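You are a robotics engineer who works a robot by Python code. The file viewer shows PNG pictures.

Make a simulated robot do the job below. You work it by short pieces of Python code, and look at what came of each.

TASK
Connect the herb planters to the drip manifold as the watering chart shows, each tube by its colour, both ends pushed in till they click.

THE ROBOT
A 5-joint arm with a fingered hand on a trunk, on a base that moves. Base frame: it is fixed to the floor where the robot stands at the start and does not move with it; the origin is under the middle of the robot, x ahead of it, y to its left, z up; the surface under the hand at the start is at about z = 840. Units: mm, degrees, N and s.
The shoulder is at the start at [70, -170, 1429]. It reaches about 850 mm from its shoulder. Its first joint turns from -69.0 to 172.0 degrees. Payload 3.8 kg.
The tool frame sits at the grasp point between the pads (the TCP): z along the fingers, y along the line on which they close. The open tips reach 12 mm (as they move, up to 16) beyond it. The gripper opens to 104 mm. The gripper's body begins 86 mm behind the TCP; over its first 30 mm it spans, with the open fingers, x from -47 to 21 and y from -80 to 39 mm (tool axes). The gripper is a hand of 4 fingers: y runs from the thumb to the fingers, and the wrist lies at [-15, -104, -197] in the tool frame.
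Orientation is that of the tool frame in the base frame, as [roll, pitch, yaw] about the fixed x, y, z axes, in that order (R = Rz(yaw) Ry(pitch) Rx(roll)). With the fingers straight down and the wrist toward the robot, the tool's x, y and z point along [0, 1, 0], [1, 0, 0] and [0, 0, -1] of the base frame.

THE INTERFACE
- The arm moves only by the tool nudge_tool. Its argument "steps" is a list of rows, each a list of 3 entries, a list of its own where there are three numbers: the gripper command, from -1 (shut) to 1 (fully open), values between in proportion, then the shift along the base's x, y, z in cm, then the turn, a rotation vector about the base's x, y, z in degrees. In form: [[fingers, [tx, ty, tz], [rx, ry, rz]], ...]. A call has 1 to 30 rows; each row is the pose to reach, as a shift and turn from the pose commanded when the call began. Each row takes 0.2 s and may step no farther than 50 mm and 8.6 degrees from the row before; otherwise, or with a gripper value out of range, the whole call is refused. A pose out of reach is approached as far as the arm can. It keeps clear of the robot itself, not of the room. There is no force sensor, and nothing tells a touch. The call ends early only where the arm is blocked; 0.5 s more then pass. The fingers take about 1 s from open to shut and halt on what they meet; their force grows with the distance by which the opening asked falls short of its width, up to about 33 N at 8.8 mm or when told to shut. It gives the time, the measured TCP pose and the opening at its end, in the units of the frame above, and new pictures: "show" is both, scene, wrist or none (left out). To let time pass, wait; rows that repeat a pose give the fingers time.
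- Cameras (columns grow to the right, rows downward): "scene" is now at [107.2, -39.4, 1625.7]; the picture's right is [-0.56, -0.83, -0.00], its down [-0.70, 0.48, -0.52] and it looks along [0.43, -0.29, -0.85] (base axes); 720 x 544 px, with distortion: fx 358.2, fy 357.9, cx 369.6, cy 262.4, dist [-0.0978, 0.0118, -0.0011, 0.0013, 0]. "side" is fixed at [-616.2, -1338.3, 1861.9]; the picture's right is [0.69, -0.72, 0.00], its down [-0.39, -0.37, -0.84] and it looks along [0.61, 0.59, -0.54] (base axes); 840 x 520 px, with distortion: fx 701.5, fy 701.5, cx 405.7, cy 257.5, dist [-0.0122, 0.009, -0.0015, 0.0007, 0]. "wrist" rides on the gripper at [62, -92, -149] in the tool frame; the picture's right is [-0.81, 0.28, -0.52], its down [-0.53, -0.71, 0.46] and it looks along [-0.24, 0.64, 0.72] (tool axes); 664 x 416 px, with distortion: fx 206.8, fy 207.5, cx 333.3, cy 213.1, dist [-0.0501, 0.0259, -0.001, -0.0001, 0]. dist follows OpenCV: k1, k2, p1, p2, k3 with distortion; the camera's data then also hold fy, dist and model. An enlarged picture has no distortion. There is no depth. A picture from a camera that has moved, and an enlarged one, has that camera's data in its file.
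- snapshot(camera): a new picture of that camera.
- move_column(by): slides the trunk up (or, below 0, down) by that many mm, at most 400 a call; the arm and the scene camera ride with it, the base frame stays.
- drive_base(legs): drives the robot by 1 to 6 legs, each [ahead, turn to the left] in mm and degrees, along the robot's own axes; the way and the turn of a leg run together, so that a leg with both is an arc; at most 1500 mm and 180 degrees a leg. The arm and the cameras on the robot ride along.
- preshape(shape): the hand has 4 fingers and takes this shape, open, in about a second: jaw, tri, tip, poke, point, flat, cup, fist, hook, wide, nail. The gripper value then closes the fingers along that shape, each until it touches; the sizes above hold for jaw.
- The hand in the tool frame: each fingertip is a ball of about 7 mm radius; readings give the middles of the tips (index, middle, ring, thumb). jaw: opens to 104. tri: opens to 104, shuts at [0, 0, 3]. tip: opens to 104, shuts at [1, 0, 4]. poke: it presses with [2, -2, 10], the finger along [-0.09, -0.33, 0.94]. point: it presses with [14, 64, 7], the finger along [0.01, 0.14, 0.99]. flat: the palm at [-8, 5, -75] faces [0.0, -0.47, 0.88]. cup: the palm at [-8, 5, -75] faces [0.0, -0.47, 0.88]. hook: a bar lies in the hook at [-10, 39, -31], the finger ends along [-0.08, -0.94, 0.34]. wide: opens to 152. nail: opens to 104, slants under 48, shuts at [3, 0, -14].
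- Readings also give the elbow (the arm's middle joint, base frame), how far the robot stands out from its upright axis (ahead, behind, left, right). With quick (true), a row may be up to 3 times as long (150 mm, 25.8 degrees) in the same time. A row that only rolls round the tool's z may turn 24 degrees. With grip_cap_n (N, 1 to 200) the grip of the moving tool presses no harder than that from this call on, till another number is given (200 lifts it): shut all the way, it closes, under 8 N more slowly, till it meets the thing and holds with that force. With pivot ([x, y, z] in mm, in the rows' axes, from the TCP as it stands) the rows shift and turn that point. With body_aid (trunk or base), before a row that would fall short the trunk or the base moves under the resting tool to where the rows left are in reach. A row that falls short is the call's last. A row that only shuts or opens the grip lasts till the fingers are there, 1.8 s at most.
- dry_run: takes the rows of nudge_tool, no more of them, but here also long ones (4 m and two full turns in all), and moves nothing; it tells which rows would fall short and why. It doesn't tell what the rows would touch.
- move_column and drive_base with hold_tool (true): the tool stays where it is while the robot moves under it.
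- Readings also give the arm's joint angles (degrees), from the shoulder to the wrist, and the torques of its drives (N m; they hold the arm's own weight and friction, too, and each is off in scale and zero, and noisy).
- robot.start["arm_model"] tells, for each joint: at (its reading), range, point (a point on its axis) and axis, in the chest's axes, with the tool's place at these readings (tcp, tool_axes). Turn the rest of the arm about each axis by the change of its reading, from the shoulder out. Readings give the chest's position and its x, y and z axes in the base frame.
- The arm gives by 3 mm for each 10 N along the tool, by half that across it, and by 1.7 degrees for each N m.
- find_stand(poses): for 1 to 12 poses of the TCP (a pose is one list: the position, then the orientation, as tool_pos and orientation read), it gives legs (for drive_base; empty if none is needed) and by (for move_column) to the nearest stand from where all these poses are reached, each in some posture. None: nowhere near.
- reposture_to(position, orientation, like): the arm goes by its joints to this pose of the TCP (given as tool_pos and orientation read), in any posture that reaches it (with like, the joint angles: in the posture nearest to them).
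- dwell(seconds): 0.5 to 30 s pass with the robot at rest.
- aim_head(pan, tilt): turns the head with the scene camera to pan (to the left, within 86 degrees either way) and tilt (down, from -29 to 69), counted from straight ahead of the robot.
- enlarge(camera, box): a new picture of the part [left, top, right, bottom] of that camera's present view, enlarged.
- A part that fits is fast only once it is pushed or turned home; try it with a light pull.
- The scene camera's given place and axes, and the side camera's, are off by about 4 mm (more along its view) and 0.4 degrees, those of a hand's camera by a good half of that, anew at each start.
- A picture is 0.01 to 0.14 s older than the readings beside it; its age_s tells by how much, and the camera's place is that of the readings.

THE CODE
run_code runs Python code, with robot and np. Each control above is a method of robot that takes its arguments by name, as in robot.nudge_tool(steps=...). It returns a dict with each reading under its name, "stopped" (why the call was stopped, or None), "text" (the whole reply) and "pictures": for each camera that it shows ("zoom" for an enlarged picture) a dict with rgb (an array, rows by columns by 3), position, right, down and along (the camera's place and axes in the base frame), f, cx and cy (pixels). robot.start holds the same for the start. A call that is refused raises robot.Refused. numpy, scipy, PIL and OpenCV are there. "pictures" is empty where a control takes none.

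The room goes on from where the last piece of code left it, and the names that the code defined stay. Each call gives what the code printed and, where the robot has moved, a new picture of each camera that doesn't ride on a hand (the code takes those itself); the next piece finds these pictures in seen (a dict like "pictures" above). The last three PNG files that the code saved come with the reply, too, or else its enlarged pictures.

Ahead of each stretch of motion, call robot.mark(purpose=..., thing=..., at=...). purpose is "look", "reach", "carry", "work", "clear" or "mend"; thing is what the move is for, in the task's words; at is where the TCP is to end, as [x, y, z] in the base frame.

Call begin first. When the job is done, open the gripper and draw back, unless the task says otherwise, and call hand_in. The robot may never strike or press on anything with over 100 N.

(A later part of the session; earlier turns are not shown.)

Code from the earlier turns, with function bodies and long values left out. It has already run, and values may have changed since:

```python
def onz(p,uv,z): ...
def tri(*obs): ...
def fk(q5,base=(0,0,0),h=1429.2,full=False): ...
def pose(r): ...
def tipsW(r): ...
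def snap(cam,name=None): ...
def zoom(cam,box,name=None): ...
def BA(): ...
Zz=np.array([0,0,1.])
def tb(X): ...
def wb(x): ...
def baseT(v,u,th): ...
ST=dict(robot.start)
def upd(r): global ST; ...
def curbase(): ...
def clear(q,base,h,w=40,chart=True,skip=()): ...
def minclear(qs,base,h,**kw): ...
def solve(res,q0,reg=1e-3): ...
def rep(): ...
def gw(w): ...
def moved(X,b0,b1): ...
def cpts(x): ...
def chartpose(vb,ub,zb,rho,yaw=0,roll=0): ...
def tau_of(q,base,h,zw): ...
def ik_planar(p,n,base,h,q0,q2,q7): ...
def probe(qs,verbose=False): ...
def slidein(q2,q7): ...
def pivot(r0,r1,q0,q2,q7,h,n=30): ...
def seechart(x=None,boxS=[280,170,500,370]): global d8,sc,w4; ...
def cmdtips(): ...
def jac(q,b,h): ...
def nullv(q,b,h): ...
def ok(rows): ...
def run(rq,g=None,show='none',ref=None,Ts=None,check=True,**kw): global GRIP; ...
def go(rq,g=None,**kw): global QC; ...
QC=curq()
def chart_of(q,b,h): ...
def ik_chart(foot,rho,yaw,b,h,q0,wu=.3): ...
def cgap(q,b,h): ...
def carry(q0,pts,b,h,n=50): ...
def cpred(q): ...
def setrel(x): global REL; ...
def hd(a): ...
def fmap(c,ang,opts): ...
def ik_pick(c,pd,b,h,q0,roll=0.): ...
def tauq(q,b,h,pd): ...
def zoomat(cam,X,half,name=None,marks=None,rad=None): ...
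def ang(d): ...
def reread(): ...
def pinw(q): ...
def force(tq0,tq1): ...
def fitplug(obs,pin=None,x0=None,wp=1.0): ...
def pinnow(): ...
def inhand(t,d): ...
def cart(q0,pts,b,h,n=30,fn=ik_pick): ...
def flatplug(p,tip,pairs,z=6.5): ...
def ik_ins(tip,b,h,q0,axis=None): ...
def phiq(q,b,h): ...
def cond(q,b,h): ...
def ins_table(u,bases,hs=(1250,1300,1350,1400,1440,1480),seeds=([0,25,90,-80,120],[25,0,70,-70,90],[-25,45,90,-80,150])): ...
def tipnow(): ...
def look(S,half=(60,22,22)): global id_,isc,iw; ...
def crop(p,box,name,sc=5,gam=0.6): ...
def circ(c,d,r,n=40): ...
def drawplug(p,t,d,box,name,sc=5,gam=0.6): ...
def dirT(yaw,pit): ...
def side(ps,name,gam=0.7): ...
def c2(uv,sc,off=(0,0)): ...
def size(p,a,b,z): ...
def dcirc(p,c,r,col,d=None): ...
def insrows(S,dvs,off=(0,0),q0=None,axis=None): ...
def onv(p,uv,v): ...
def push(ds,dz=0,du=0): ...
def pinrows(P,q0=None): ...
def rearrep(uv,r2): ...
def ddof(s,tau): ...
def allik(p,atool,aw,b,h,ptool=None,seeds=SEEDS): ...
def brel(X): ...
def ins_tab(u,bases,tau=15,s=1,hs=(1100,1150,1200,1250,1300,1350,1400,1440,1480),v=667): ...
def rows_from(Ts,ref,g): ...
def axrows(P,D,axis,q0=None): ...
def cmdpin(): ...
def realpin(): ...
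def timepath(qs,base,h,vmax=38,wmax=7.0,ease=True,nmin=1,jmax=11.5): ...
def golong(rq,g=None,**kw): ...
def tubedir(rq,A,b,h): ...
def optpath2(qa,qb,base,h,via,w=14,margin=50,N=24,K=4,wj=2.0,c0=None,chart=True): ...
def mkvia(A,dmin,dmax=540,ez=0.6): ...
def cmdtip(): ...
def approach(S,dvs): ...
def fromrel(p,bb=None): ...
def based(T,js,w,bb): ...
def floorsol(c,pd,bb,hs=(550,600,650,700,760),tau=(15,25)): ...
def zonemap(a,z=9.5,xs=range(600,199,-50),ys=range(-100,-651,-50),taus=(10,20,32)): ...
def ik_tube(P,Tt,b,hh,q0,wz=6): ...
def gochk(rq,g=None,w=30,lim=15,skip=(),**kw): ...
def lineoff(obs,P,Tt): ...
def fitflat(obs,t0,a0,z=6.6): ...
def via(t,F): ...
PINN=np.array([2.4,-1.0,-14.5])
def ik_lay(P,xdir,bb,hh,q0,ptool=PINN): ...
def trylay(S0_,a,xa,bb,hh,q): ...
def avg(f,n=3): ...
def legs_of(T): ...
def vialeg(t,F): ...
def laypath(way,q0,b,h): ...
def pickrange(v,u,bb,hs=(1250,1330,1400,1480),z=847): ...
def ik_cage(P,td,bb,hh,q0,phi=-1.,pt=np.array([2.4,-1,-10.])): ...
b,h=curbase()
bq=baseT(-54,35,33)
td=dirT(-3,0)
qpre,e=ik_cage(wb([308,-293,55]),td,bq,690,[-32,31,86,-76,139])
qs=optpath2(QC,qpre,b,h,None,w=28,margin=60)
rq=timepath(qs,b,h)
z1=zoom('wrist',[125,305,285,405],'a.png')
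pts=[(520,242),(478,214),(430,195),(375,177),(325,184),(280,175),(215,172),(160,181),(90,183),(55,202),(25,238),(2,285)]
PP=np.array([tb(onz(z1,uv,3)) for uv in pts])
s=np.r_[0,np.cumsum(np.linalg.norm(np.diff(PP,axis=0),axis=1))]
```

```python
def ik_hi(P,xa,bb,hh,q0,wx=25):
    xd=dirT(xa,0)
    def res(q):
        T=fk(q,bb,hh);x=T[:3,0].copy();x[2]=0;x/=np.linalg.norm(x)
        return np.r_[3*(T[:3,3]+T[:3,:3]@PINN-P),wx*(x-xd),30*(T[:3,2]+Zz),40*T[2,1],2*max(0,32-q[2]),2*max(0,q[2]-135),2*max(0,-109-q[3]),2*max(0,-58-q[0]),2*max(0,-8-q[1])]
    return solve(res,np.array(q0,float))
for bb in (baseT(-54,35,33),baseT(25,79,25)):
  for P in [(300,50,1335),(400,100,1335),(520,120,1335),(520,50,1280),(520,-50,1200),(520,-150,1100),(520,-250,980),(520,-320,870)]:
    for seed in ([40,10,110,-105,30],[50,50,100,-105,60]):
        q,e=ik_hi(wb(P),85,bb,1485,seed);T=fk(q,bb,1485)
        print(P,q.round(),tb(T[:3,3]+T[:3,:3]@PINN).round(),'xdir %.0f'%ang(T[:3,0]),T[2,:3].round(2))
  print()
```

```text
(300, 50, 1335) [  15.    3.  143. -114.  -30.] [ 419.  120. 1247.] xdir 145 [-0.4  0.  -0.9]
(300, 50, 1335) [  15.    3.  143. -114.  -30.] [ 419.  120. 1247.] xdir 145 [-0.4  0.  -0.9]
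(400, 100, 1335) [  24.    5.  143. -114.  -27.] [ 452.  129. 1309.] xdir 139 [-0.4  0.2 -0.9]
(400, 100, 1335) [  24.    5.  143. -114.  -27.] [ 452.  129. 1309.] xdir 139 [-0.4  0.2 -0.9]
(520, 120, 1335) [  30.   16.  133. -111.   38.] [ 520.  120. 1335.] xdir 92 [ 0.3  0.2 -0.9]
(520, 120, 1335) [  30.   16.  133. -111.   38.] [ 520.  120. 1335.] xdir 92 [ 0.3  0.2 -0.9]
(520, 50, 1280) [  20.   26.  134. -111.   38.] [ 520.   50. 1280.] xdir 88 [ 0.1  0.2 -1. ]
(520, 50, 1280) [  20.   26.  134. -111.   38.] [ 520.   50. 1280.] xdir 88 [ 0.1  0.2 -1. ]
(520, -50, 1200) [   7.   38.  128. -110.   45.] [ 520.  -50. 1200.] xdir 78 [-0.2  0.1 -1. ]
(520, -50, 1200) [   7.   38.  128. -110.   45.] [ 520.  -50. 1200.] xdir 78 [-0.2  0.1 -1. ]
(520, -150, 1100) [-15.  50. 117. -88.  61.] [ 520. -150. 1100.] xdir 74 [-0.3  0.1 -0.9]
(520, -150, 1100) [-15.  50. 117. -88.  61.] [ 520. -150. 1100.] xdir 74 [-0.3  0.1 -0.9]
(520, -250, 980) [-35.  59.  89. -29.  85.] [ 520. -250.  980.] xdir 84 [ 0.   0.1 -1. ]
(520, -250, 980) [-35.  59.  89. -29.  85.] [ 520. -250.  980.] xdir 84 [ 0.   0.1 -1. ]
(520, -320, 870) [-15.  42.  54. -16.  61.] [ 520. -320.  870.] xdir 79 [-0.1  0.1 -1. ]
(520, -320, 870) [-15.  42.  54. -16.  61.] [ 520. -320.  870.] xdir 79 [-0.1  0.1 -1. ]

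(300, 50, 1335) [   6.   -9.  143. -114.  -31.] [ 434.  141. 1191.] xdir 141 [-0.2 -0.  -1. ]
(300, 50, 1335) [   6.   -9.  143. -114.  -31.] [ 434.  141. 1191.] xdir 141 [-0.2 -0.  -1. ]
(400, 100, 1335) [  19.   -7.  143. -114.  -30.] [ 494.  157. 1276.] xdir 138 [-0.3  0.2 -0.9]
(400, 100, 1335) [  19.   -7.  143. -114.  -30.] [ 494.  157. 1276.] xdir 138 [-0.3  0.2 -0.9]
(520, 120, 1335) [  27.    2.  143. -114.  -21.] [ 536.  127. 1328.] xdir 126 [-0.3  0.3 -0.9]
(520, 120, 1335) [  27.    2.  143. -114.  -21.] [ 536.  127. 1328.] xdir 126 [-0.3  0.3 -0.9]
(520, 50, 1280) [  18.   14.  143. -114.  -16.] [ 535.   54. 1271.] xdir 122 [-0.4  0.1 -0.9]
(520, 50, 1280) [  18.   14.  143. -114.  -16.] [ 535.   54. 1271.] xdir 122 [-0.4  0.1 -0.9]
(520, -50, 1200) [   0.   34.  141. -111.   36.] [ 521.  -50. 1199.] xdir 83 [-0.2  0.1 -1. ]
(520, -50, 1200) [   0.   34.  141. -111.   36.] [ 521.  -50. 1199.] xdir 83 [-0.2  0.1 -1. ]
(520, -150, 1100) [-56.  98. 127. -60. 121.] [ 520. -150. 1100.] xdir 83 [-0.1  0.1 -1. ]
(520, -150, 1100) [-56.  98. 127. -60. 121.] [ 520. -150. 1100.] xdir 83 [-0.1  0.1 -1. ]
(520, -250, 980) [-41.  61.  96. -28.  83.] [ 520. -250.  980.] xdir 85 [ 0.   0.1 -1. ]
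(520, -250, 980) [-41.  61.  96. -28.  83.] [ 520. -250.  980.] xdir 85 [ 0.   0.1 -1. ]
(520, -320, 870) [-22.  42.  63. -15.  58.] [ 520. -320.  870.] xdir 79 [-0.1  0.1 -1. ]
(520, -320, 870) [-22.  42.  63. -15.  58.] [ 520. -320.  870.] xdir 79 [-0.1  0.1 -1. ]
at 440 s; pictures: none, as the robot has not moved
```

```python
upd(robot.drive_base(legs=[[0,16]]));rep()
b,h=curbase()
print('table on the way down',min(clear(QC,b,x,w=22)['table'] for x in np.arange(690,1401,20)),{k:x for k,x in clear(QC,b,690,w=22).items() if x[0]<150},based(*fk(QC,b,690,True),22,b)[0].min())
```

```text
t 442.0 tcp(tab) [ 303.9 -293.9  754.7] w 20.1 q [-31.9  31.3  85.3 -75.3 138.4] base(tab) [-54.3  34.7] th 33.03 h 1399.6 | fk err [-0.6 -1.5 -0.5] [-0.1  0.1 -0.1]
table on the way down (46, 4) {} 25.77373602386497
at 442 s; pictures: scene, side
```

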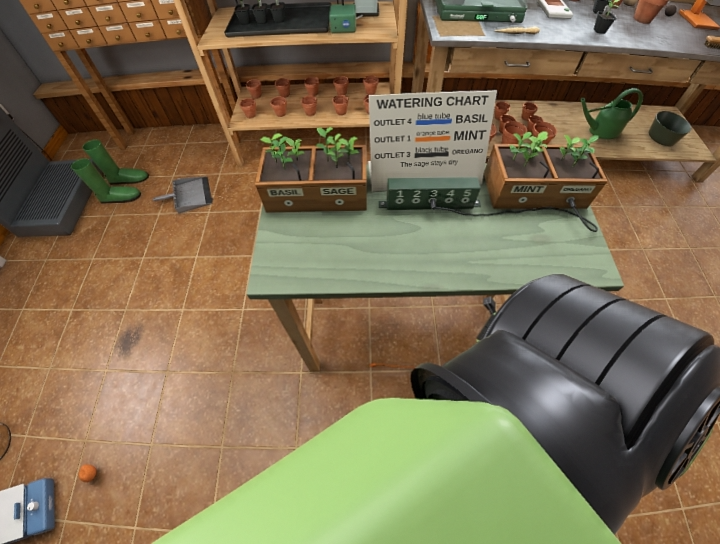

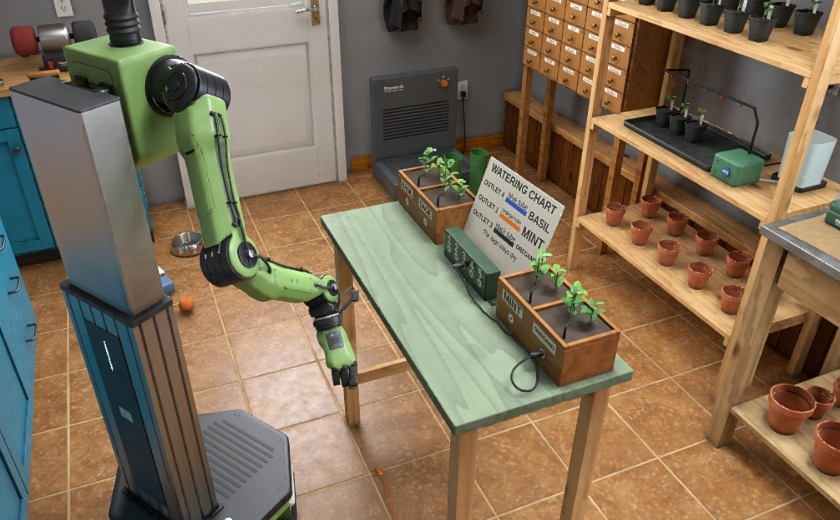

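```python
upd(robot.move_column(by=-400));rep()
b,h=curbase()
upd(robot.move_column(by=round(690-h)));rep()
print(tb(tipsW(ST))[[0,3]].round(1))
iw=snap('wrist','a.png');z1=zoom('wrist',[200,210,440,360],'b.png')
```

```text
t 447.1 tcp(tab) [ 305.1 -294.   354.3] w 20.1 q [-31.8  31.2  85.1 -75.1 138.3] base(tab) [-55.   36.4] th 33.01 h 1000.7 | fk err [-1.5  1.3  0. ] [-0.  -0.1 -0. ]
t 451.1 tcp(tab) [ 302.8 -295.6   43.9] w 20.1 q [-31.8  31.3  85.1 -75.1 138.4] base(tab) [-55.2  35.7] th 33.01 h 689.6 | fk err [ 1.2  0.4 -0.2] [-0.   0.2  0.1]
[[ 304.1 -313.4   55.5]
 [ 303.9 -277.9   59. ]]
at 451 s; pictures: scene, side, a.png, b.png
```

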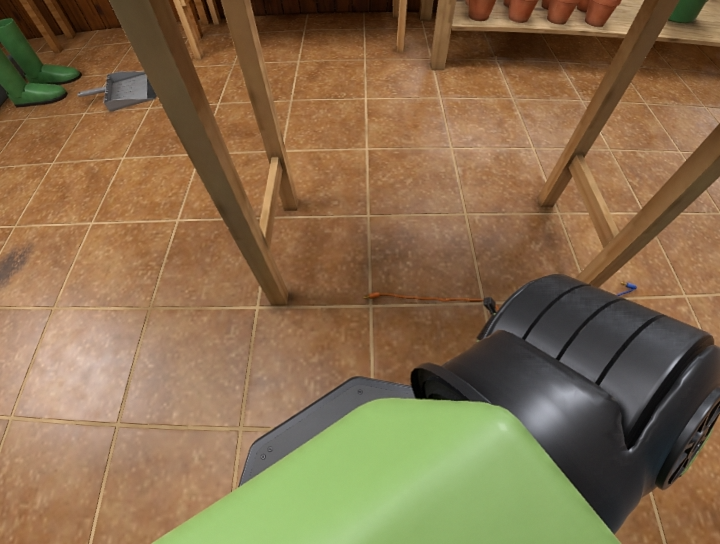

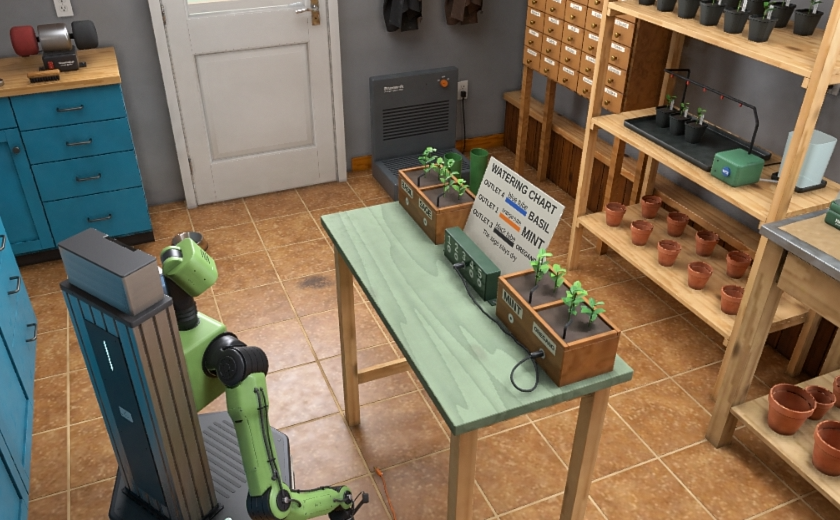

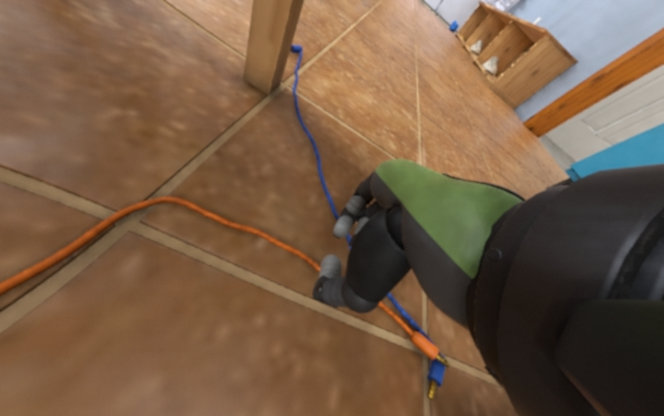

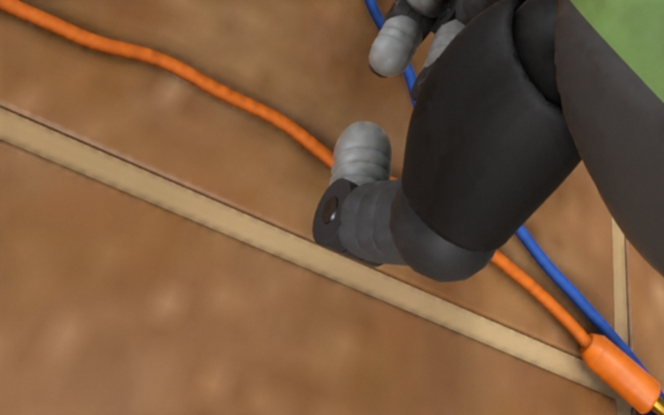

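```python
for uv in [(5,3),(50,25),(95,42),(160,59),(215,88),(270,115),(300,135),(332,160),(497,260),(540,295),(585,340)]:
    print(uv,tb(onz(z1,uv,3)).round(1),tb(onz(z1,uv,6)).round(1))
print('blue',[tb(onz(z1,uv,3)).round().tolist() for uv in [(372,5),(410,80),(522,235),(600,322)]])
b,h=curbase()
for v in (315,325,340):
    q,e=ik_cage(wb([v,-297,9]),dirT(-6,0),b,h,QC);T,js=fk(q,b,h,True)
    print(v,q.round(1),e,T[2,:3].round(3),based(T,js,18,b)[0].min())
```

```text
(5, 3) [ 421.1 -295.6    3. ] [ 420.2 -294.2    6. ]
(50, 25) [ 405.8 -295.4    3. ] [ 405. -294.    6.]
(95, 42) [ 390.8 -296.8    3. ] [ 390.3 -295.4    6. ]
(160, 59) [ 369.3 -301.6    3. ] [ 369.2 -300.2    6. ]
(215, 88) [ 347.3 -300.7    3. ] [ 347.5 -299.3    6. ]
(270, 115) [ 324.7 -300.5    3. ] [ 325.2 -299.1    6. ]
(300, 135) [ 311.2 -298.4    3. ] [ 311.9 -297.     6. ]
(332, 160) [ 296.  -294.9    3. ] [ 297.  -293.5    6. ]
(497, 260) [ 216.8 -286.4    3. ] [ 219.  -285.2    6. ]
(540, 295) [ 194.4 -280.7    3. ] [ 196.9 -279.6    6. ]
(585, 340) [ 170.6 -271.6    3. ] [ 173.5 -270.6    6. ]
blue [[300.0, -372.0, 3.0], [273.0, -345.0, 3.0], [206.0, -301.0, 3.0], [163.0, -281.0, 3.0]]
315 [-22.   27.8  68.4 -70.  134.6] 1.5035502168578893e-05 [ 0. -0. -1.] 21.2644959586447
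325 [-20.6  28.1  67.1 -69.7 134.1] 1.717575910853569e-05 [ 0. -0. -1.] 23.23261106145621
340 [-18.5  28.5  64.9 -69.1 133.4] 2.109896034592671e-05 [ 0. -0. -1.] 26.37422064060577
at 451 s; pictures: none, as the robot has not moved
```

```python
PT=np.array([2.7,-0.5,-15.]);td=dirT(-3,0)
lag=pose(ST)[:3,3]-fk(QC,b,h)[:3,3];print('lag',tb(lag),ST['fingertips'])
def cagerows(C,zs,td,phi=1.5,dv=None):
    b,h=curbase();q=QC;qs=[]
    for i,z in enumerate(zs):
        q,e=ik_cage(wb([C[0]+(dv[i] if dv else 0),C[1],z])-lag*[1,1,0],td,b,h,q,phi,PT);assert e<0.5,e;qs.append(q)
    return np.array(qs)
C=(328,-300.5)
rq=cagerows(C,(48,32,19,13,11),td,dv=(-16,-6,-1,0,0));print(rq.round(1),[based(*fk(q,b,h,True),18,b)[0].min().round() for q in rq])
go(rq,g=gw(18));tq0=ST['joint torques'];print(tb(tipsW(ST))[[0,3]].round(1),tq0)
z1=zoom('wrist',[270,190,400,300],'a.png')
```

```text
lag [-2.4 -2.6 -0.5] [[3.0, 17.5, -11.7], [-7.7, -4.3, -47.2], [-25.9, -7.1, -55.0], [1.4, -18.0, -14.7]]
[[-26.4  30.2  78.7 -77.6 133.5]
 [-21.7  29.2  71.6 -75.8 130. ]
 [-17.8  28.3  65.3 -74.3 126.9]
 [-16.   27.9  62.2 -73.6 125.4]
 [-15.4  27.7  61.2 -73.4 124.9]] [np.float64(33.0), np.float64(30.0), np.float64(25.0), np.float64(23.0), np.float64(23.0)]
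t 452.4 tcp(tab) [ 326.  -301.1   -4.8] w 18.2 q [-15.6  27.7  61.  -72.9 124.2] base(tab) [-55.2  35.7] th 33.00 h 689.7 | fk err [-1.5  1.8 -0. ] [-0.   0.2 -0.1]
  q-QC [-0.2 -0.  -0.2  0.5 -0.7] lag(tab) [-2.2 -1.5 -1.3]
[[ 329.7 -317.2    7.3]
 [ 329.6 -284.2    9.4]] [1.08, 10.2, 0.04, 1.24, 0.08, -0.47, 0.07]
at 452 s; pictures: scene, side, a.png
```

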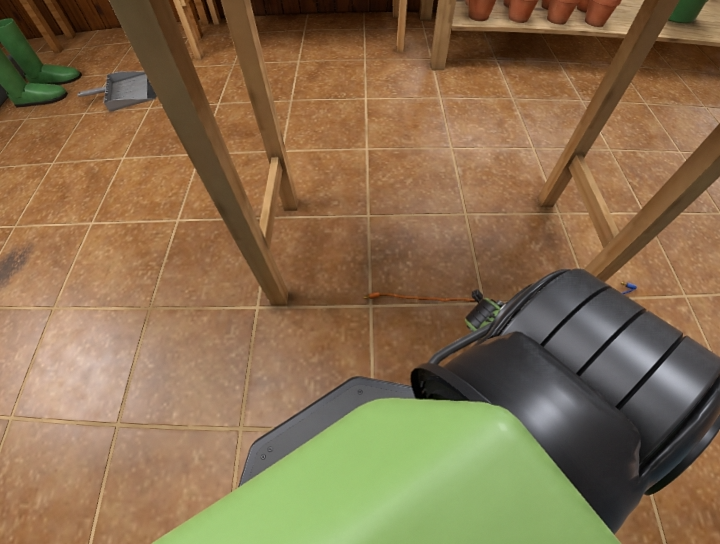

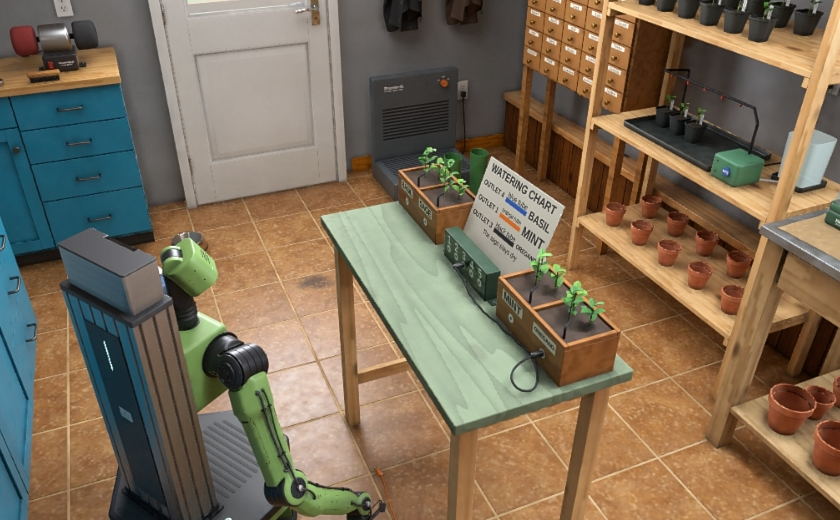

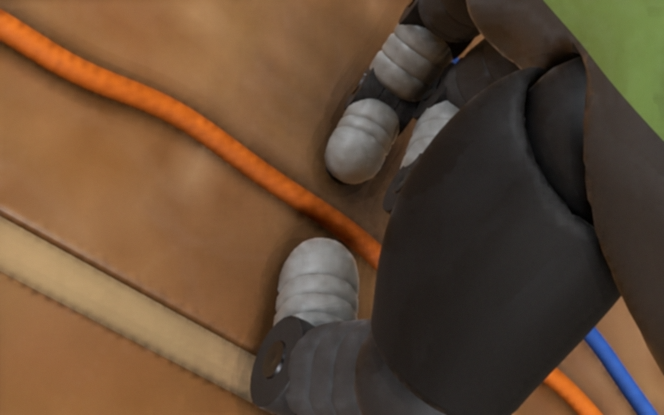

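```python
print(ST['fingertips'])
go(np.array([QC]),g=-1,grip_cap_n=9);print(tb(tipsW(ST))[[0,3]].round(1),ST['joint torques'],force(tq0,ST['joint torques']).round(1),ST['fingertips'])
z1=zoom('wrist',[270,190,400,300],'a.png')
```

```text
[[3.0, 16.2, -12.1], [-7.7, -4.3, -47.2], [-25.9, -7.1, -55.0], [1.3, -16.7, -14.8]]
t 453.9 tcp(tab) [ 324.  -299.9   -3.7] w 0.0 q [-15.7  27.7  61.3 -73.  124.3] base(tab) [-55.4  35.8] th 33.01 h 689.7 | fk err [ 0.3  0.6 -0.6] [-0.   0.1 -0.1]
  q-QC [-0.3 -0.   0.1  0.4 -0.6] lag(tab) [-1.9 -0.7 -0.8]
[[ 328.9 -304.1    8.3]
 [ 328.2 -289.8   10. ]] [1.32, 9.96, -0.24, 1.2, 0.05, -0.21, 0.03] [-0.6  0.4  2.1] [[3.7, 4.3, -12.4], [-7.7, -4.3, -47.2], [-25.9, -7.1, -55.0], [2.2, -9.9, -14.2]]
at 454 s; pictures: scene, side, a.png
```

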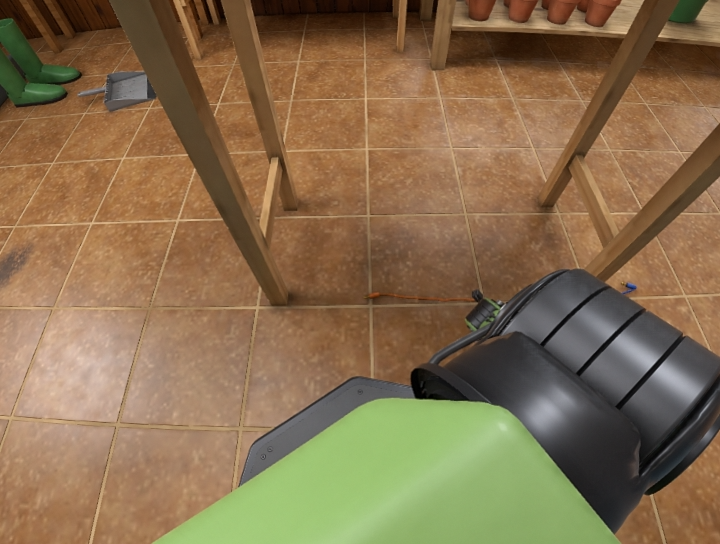

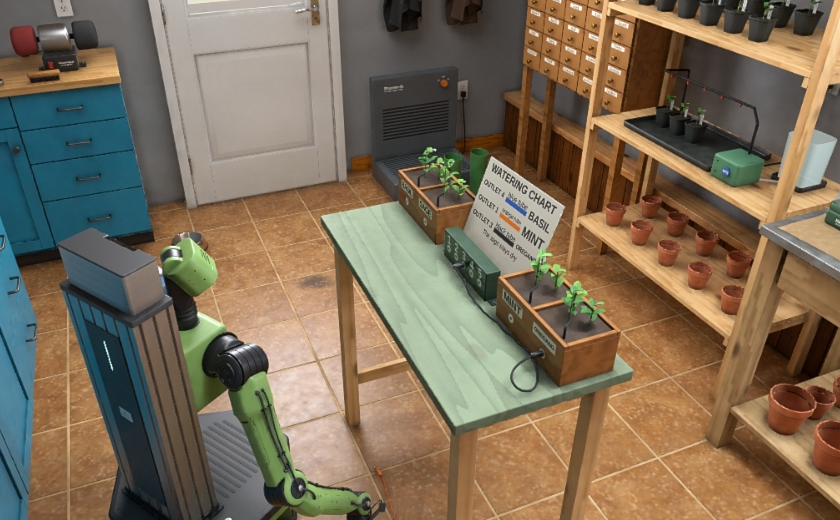

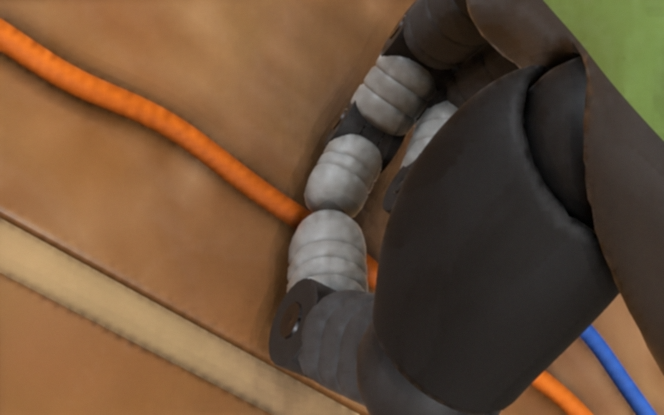

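```python
rq=cagerows(C,(17,25,33,43,53),td,dv=(0,0,-2,-6,-12))
go(rq);print(tb(tipsW(ST))[[0,3]].round(1))
z1=zoom('wrist',[230,170,460,340],'a.png')
```

```text
t 455.3 tcp(tab) [ 313.2 -301.3   36.9] w 0.0 q [-27.3  30.8  80.1 -77.5 133.9] base(tab) [-55.3  35.7] th 33.01 h 689.7 | fk err [0.6 1.4 0.7] [-0.   0.  -0.1]
  q-QC [-0.5  0.   0.2  0.3 -0.5] lag(tab) [-2.7 -1.1 -0.4]
[[ 316.6 -305.4   49.4]
 [ 315.7 -291.1   50.9]]
at 455 s; pictures: scene, side, a.png
```

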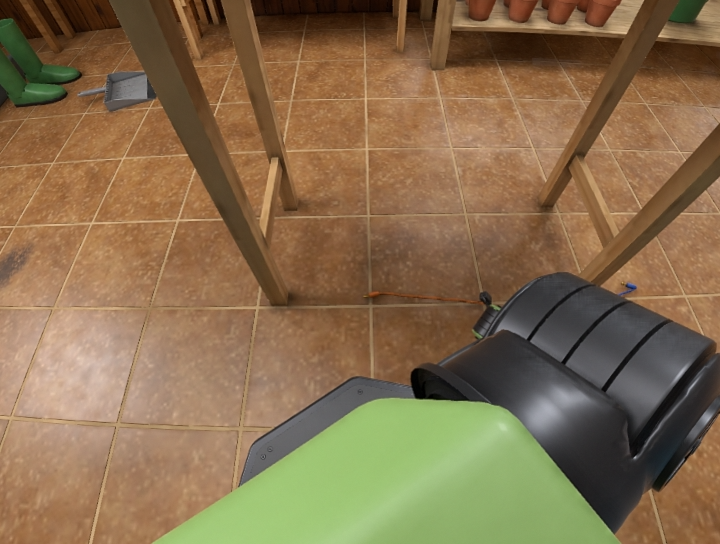

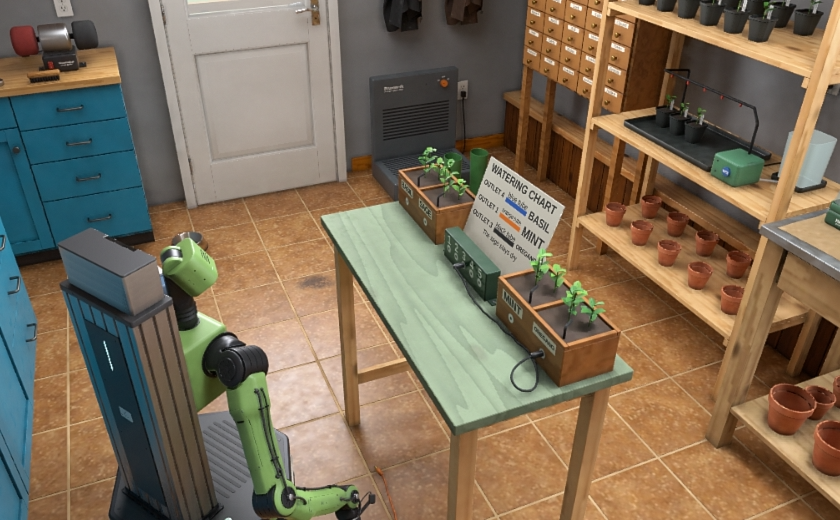

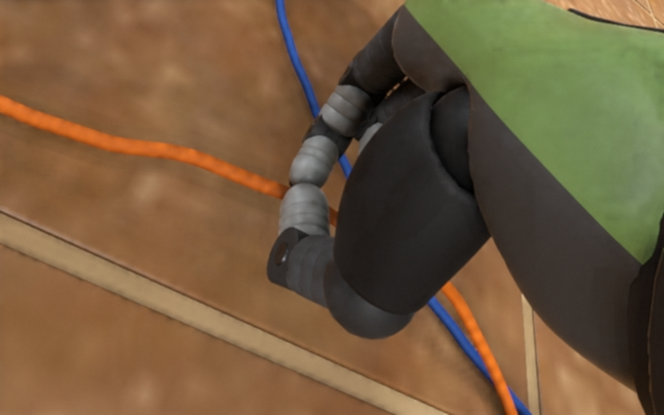

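```python
b,h=curbase();print('table on the way up',min(clear(QC,b,x,w=14)['table'] for x in np.arange(690,1490,20)))
robot.mark(purpose='mend',thing='orange tube: carry it from the floor onto the table, wholly this time',at=wb([520,120,1320]).round().tolist())
upd(robot.move_column(by=400));rep()
iw=snap('wrist','a.png');id_=zoom('side',[280,380,500,520],'b.png')
```

```text
table on the way up (27, 4)
t 460.3 tcp(tab) [ 314.9 -299.6  437.1] w 0.0 q [-27.2  30.8  80.  -77.5 133.8] base(tab) [-55.3  35.3] th 33.01 h 1089.0 | fk err [-1.4 -0.1 -0.3] [ 0.  0. -0.]
at 461 s; pictures: scene, side, a.png, b.png
```

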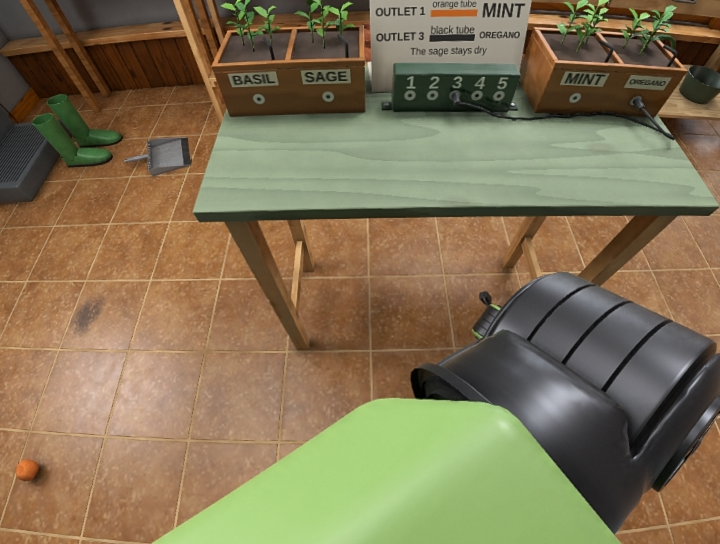

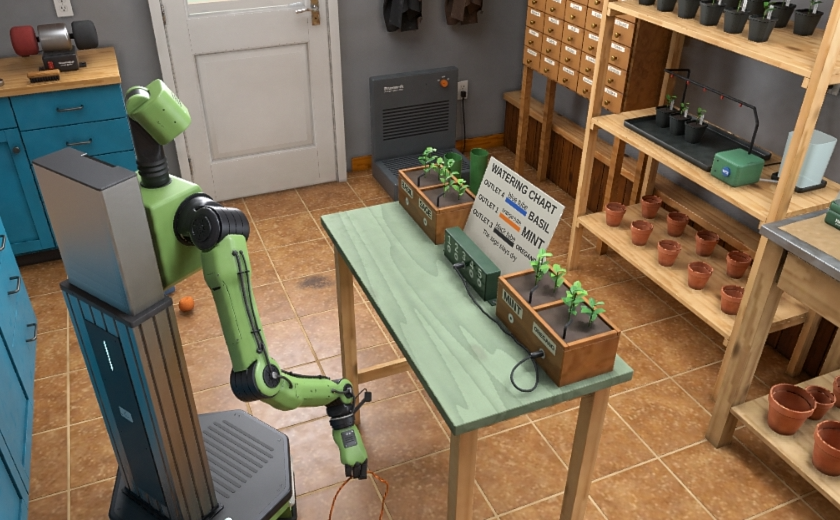

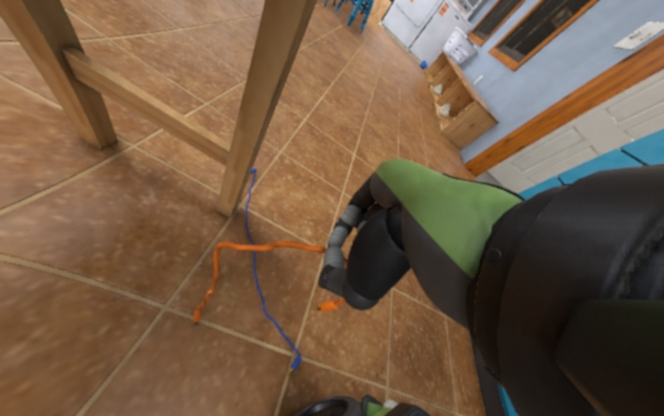

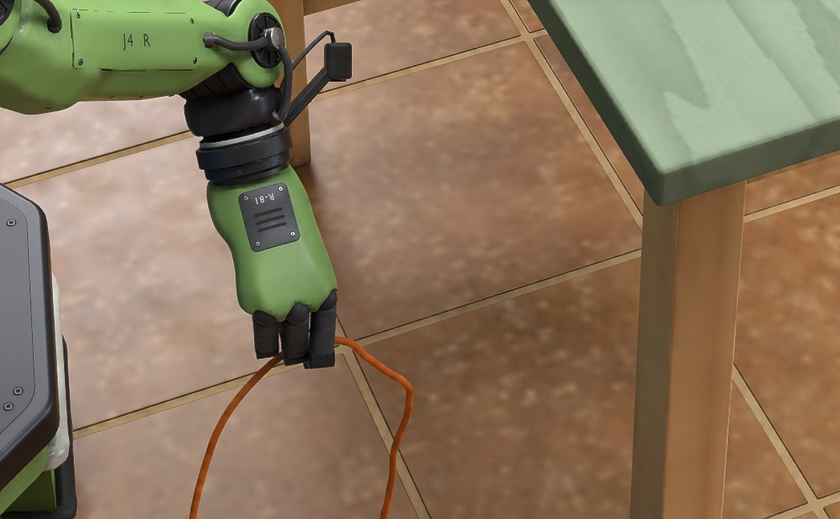

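```python
upd(robot.move_column(by=395));rep()
iw=snap('wrist','a.png');id_=zoom('side',[200,270,600,520],'b.png')
```

```text
t 469.0 tcp(tab) [ 313.5 -301.1  832.4] w 0.0 q [-27.2  30.8  80.  -77.5 133.8] base(tab) [-55.   34.7] th 33.01 h 1483.3 | fk err [ 0.6  0.1 -1.3] [ 0.  0. -0.]
at 470 s; pictures: scene, side, a.png, b.png
```

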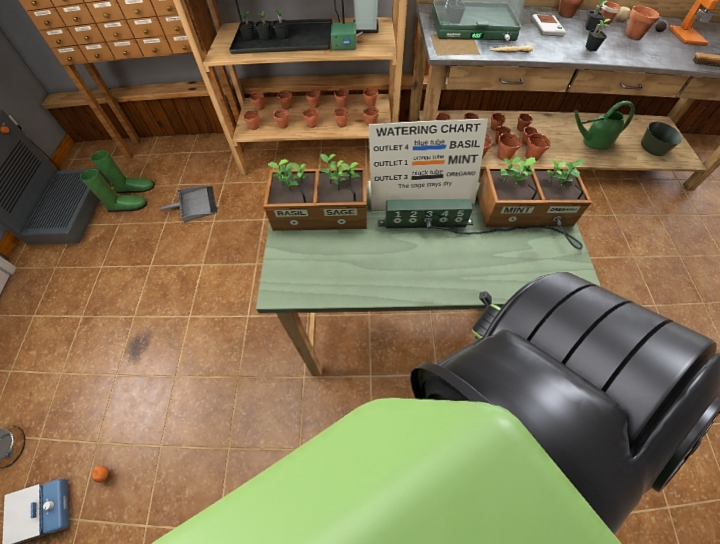

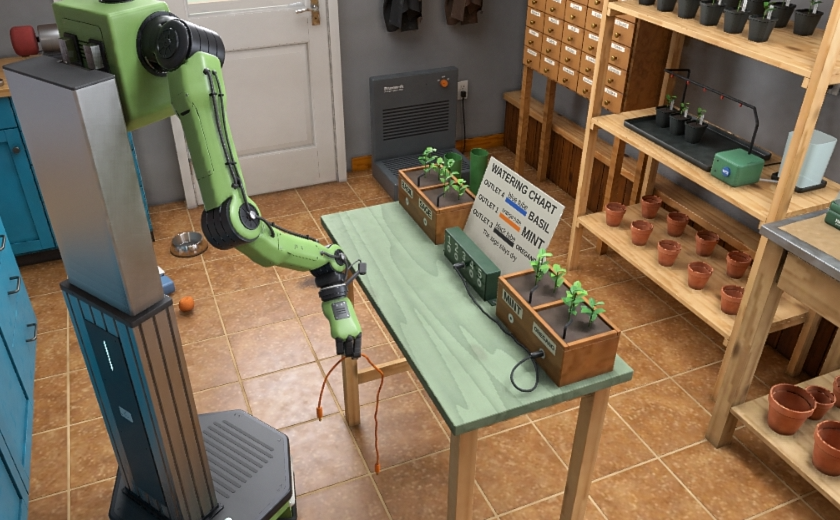

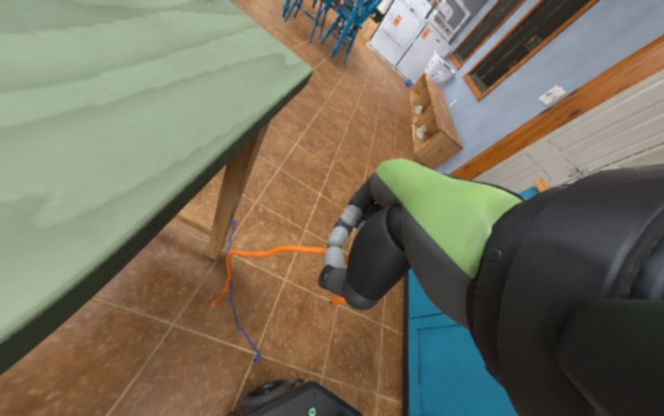

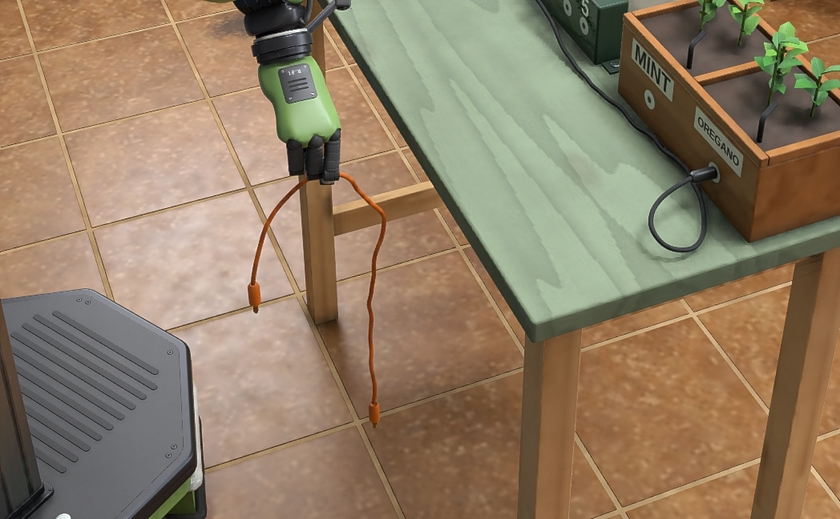

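```python
iw=zoom('wrist',[200,230,360,330],'a.png');id_=zoom('side',[270,340,470,480],'b.png')
```

```text
at 473 s; pictures: a.png, b.png
```

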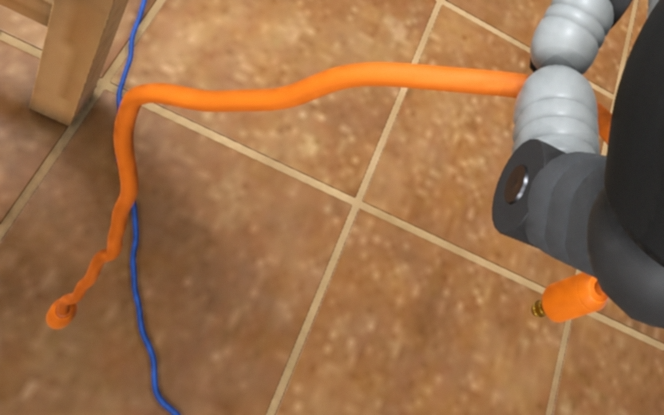

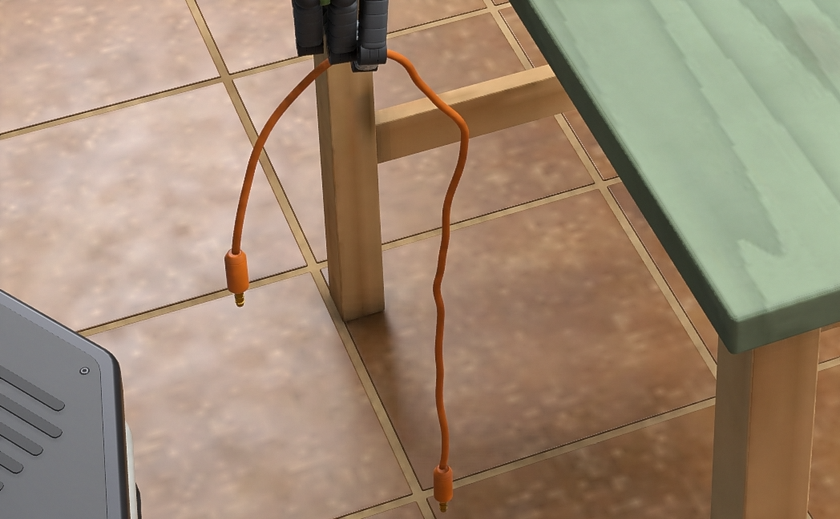

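```python
P=tb(realpin());print('P',P.round(),'xdir',ang(pose(ST)[:3,0]))
for n,a,c in (('F',(56,322),(443,512)),('R',(533,311),(240,305)),('kink',(130,97),(466,130))):
    X,e=tri((iw,a),(id_,c));print(n,tb(X).round(),(tb(X)-P).round(),e)
```

```text
P [ 316. -300.  847.] xdir -2.300000000000006
F [ 370. -290.  392.] [  54.    9. -455.] [4.8, 4.8]
R [ 227. -312.  672.] [ -89.  -12. -175.] [2.0, 2.0]
kink [ 390. -293.  745.] [  74.    7. -102.] [0.0, 0.0]
at 473 s; pictures: none, as the robot has not moved
```

```python
b,h=curbase()
def legs_of(T):
    P=T[:3,3]+T[:3,:3]@PINN;a=np.radians(ang(T[:3,0]));d=np.array([np.cos(a),np.sin(a),0]);P=tb(P)
    return P,P+70*d-[0,0,455],P-89*d-[0,0,175]
def vialeg(t,F):
    r=[]
    for T,js in F:
        P,Fp,Rp=legs_of(T);r+=[4*max(0,min(Fp[0]-405,864-Fp[2])),4*max(0,min(Rp[0]-405,870-Rp[2])),150*max(0,T[2,2]+0.72),150*max(0,abs(T[2,1])-0.5)]
    return np.array(r)
qhi,e=ik_hi(wb([520,125,1322]),92,b,h,[30,16,133,-111,38]);print(qhi)
qs=optpath2(QC,qhi,b,h,vialeg,w=14,margin=50,N=36,K=6)
print(minclear(qs,b,h,w=14)['table'])
for q in qs[::8].tolist()+[qs[-1].tolist()]:
    T=fk(q,b,h);P,Fp,Rp=legs_of(T)
    print(np.round(q),'P',P.round(),'F',Fp.round(),'R',Rp.round(),'x %.0f'%ang(T[:3,0]),T[2,:3].round(2))
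```

```text
[  30.    14.8  131.2 -111.4   29.6]
(95, 7)
[-27.  31.  80. -78. 134.] P [ 318. -298.  846.] F [ 388. -302.  391.] R [ 230. -294.  671.] x -3 [ 0.  0. -1.]
[-28.  31.  91. -83. 122.] P [ 332. -252.  877.] F [ 401. -240.  422.] R [ 244. -268.  702.] x 10 [-0.1 -0.  -1. ]
[-29.  32. 102. -88. 110.] P [ 340. -211.  911.] F [ 404. -184.  456.] R [ 258. -246.  736.] x 23 [-0.1 -0.1 -1. ]
[-28.  32. 111. -92.  99.] P [ 348. -170.  947.] F [ 405. -130.  492.] R [ 276. -222.  772.] x 36 [-0.1 -0.1 -1. ]
[-26.  31. 119. -96.  86.] P [ 359. -125.  984.] F [405. -72. 529.] R [ 300. -192.  809.] x 49 [-0.1 -0.2 -1. ]
[-21.  29. 126. -99.  71.] P [ 372.  -77. 1024.] F [405. -15. 569.] R [ 330. -156.  849.] x 62 [-0.1 -0.2 -1. ]
[ -15.   26.  131. -102.   58.] P [ 386.  -35. 1064.] F [405.  33. 609.] R [ 361. -120.  889.] x 74 [-0.1 -0.2 -1. ]
[  -9.   23.  135. -105.   46.] P [ 398.    2. 1102.] F [405.  71. 647.] R [389. -87. 927.] x 84 [-0.  -0.1 -1. ]
[  -3.   19.  137. -107.   33.] P [ 409.   40. 1138.] F [403. 109. 683.] R [416. -49. 963.] x 95 [-0.  -0.1 -1. ]
[   6.   13.  139. -109.   19.] P [ 420.   84. 1182.] F [400. 151. 727.] R [ 446.   -2. 1007.] x 107 [-0.  0. -1.]
[  15.    7.  140. -111.    5.] P [ 433.  125. 1238.] F [401. 187. 783.] R [ 474.   46. 1063.] x 117 [-0.1  0.1 -1. ]
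[  23.    4.  140. -112.   -1.] P [ 449.  150. 1293.] F [412. 209. 838.] R [ 495.   74. 1118.] x 122 [-0.1  0.2 -1. ]
[  28.    6.  140. -111.    3.] P [ 468.  153. 1330.] F [435. 214. 875.] R [ 510.   74. 1155.] x 118 [-0.1  0.3 -0.9]
[  30.   10.  138. -111.   13.] P [ 489.  143. 1343.] F [464. 208. 888.] R [ 522.   60. 1168.] x 111 [ 0.   0.3 -0.9]
[  30.   13.  135. -111.   23.] P [ 508.  132. 1336.] F [492. 200. 881.] R [ 528.   46. 1161.] x 103 [ 0.1  0.3 -0.9]
[  30.   15.  131. -111.   30.] P [ 520.  125. 1322.] F [512. 195. 867.] R [ 531.   37. 1147.] x 97 [ 0.2  0.2 -0.9]
at 473 s; pictures: none, as the robot has not moved
```

```python
rq=timepath(qs,b,h,vmax=26,wmax=6.0);print(len(rq))
gochk(rq,w=14)
iw=snap('wrist','a.png');id_=zoom('side',[280,60,520,290],'b.png')
```

```text
34
t 480.5 tcp(tab) [ 395.9    0.7 1090.4] w 0.0 q [  -9.2   22.7  135.3 -104.9   44.7] base(tab) [-55.1  35.2] th 33.00 h 1483.3 | fk err [ 0.4  0.7 -0.6] [ 0.1 -0.  -0.1]
  q-QC [-0.3 -0.   0.2 -0.  -0.4] lag(tab) [-1.9 -0.6 -0.5]
t 484.5 tcp(tab) [ 523.7  125.8 1308. ] w 0.0 q [  30.    14.7  131.6 -111.7   28.9] base(tab) [-55.  35.] th 33.01 h 1483.3 | fk err [-1.   0.3  0.4] [ 0.1 -0.1  0. ]
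  q-QC [ 0.  -0.1  0.4 -0.3 -0.7] lag(tab) [-2.  -0.2  0.6]
at 485 s; pictures: scene, side, a.png, b.png
```

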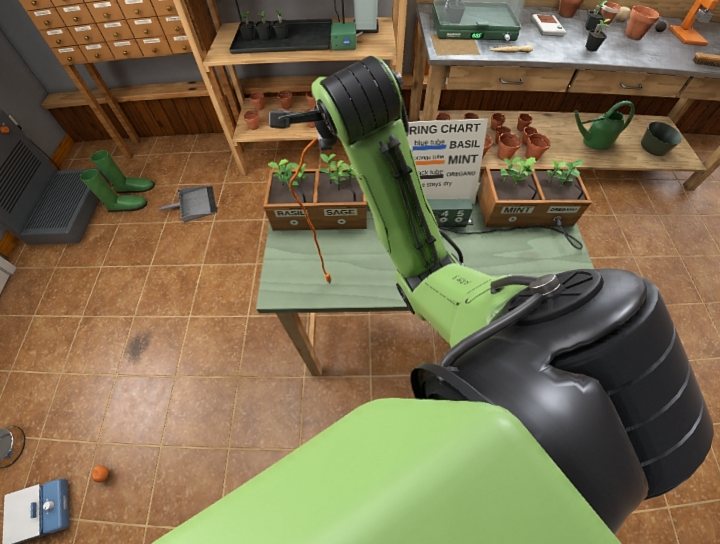

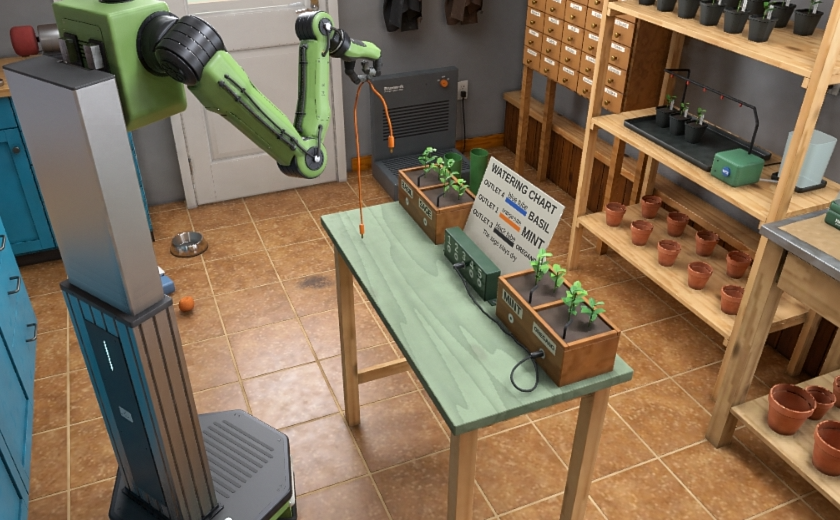

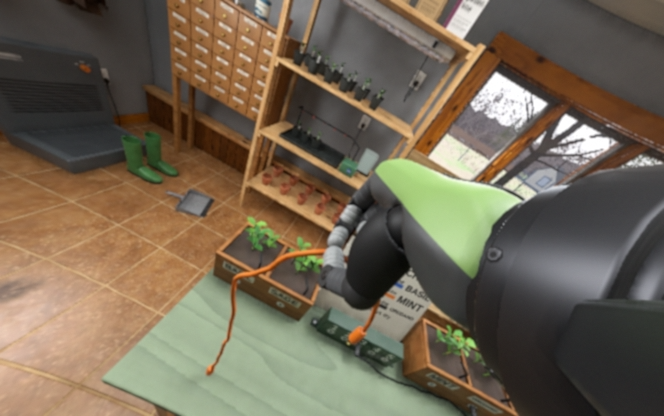

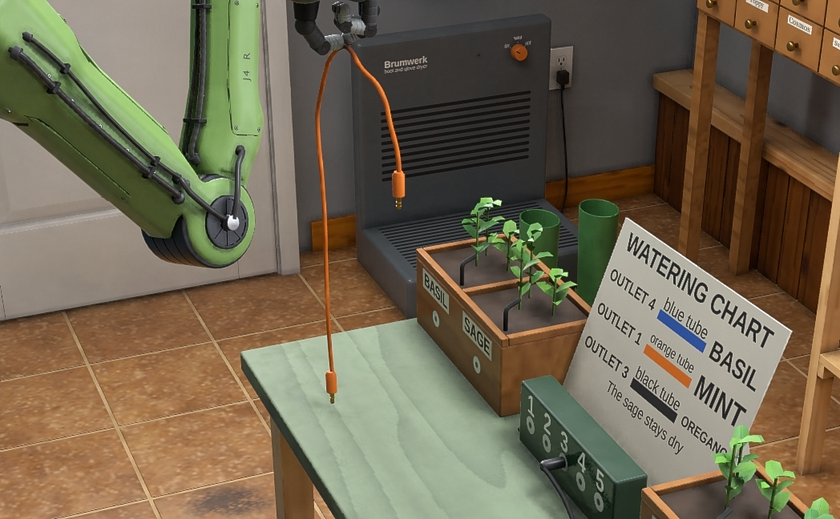

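```python
P=tb(realpin());print('P',P.round(),'xdir',ang(pose(ST)[:3,0]))
for n,a,c in (('F',(209,373),(332,403)),('R',(350,345),(399,208))):
    X,e=tri((iw,a),(id_,c));print(n,tb(X).round(),(tb(X)-P).round(),e)
def laypath2(way,q0,b,h,wx=25):
    qs=[];q=q0
    for v,u,z,a in way:
        q,e=ik_hi(wb([v,u,z]),a,b,h,q,wx);qs.append(q)
        T=fk(q,b,h);c=clear(q,b,h,w=14)
        print(q.round(),tb(T[:3,3]+T[:3,:3]@PINN).round(),'xdir %.0f'%ang(T[:3,0]),T[2,:3].round(2),c['table'],min(c[k] for k in c if k!='table'))
    return np.array(qs)
W=laypath2([(525,80,1285,92),(530,0,1225,90),(535,-90,1155,90),(540,-175,1090,90),(545,-255,1030,90),(530,-290,960,90),(510,-325,900,90),(505,-340,860,90)],QC,b,h)
```

```text
P [ 519.  125. 1322.] xdir 97.4
F [507. 194. 826.] [ -12.   69. -496.] [4.0, 4.0]
R [ 540.   26. 1157.] [  21.  -99. -166.] [3.7, 3.7]
[  24.   21.  131. -111.   29.] [ 525.   80. 1285.] xdir 94 [ 0.1  0.2 -1. ] (331, 12) (275, 7)
[  15.   31.  127. -110.   35.] [ 530.    0. 1225.] xdir 86 [-0.1  0.1 -1. ] (340, 12) (236, 7)
[   3.   41.  119. -104.   44.] [ 535.  -90. 1155.] xdir 77 [-0.3  0.1 -0.9] (291, 10) (239, 6)
[-54.  97. 111. -48. 121.] [ 540. -175. 1090.] xdir 88 [-0.1  0.2 -1. ] (224, 10) (178, 11)
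[-46.  77.  89. -16. 102.] [ 545. -255. 1030.] xdir 93 [ 0.1  0.1 -1. ] (164, 10) (117, 11)
[-32.  57.  79. -20.  78.] [ 530. -290.  960.] xdir 87 [-0.   0.1 -1. ] (94, 10) (114, 6)
[-24.  48.  64. -15.  66.] [ 510. -325.  900.] xdir 85 [-0.1  0.1 -1. ] (34, 10) (127, 6)
[-16.  42.  49.  -9.  58.] [ 505. -340.  860.] xdir 83 [-0.1  0.1 -1. ] (-5, 10) (131, 6)
at 485 s; pictures: none, as the robot has not moved
```

```python
def ik_hi2(P,xa,bb,hh,q0,wx=40,wq=0.15):
    xd=dirT(xa,0);q0=np.array(q0,float)
    def res(q):
        T=fk(q,bb,hh)
        return np.r_[3*(T[:3,3]+T[:3,:3]@PINN-P),wx*(T[:3,1]@xd),20*(T[:3,2]+Zz),50*T[2,1],wq*(q-q0),2*max(0,32-q[2]),2*max(0,q[2]-135),2*max(0,-111-q[3]),2*max(0,-58-q[0]),2*max(0,-8-q[1])]
    return solve(res,q0)
def laypath2(way,q0,b,h,**kw):
    qs=[];q=q0
    for v,u,z,a in way:
        q,e=ik_hi2(wb([v,u,z]),a,b,h,q,**kw);qs.append(q)
        T=fk(q,b,h);c=clear(q,b,h,w=14)
        print(q.round(),tb(T[:3,3]+T[:3,:3]@PINN).round(),'tube dir %.0f'%(ang(T[:3,1])+90),T[2,:3].round(2),c['table'],min(c[k] for k in c if k!='table'))
    return np.array(qs)
W=laypath2([(526,80,1285,92),(532,0,1225,88),(538,-90,1155,85),(543,-170,1090,85),(546,-240,1030,85),(543,-290,960,85),(538,-322,900,85),(535,-335,860,85)],QC,b,h)
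```

```text
[  26.   21.  130. -113.   30.] [ 526.   80. 1285.] tube dir 92 [ 0.1  0.2 -1. ] (332, 12) (274, 7)
[  17.   30.  126. -112.   31.] [ 532.    0. 1225.] tube dir 88 [-0.2  0.1 -1. ] (339, 12) (235, 7)
[   5.   40.  117. -105.   36.] [ 538.  -90. 1155.] tube dir 83 [-0.4  0.  -0.9] (292, 7) (232, 6)
[ -7.  47. 108. -90.  43.] [ 543. -170. 1090.] tube dir 82 [-0.5  0.  -0.9] (228, 7) (187, 11)
[-16.  51.  97. -72.  50.] [ 546. -240. 1030.] tube dir 83 [-0.5  0.1 -0.9] (168, 10) (129, 11)
[-19.  49.  81. -49.  55.] [ 543. -290.  960.] tube dir 84 [-0.4  0.1 -0.9] (97, 10) (97, 6)
[-14.  44.  62. -31.  52.] [ 538. -322.  900.] tube dir 83 [-0.3  0.1 -0.9] (36, 10) (96, 6)
[ -6.  40.  45. -20.  46.] [ 535. -335.  860.] tube dir 83 [-0.3  0.1 -1. ] (-4, 10) (99, 6)
at 485 s; pictures: none, as the robot has not moved
```

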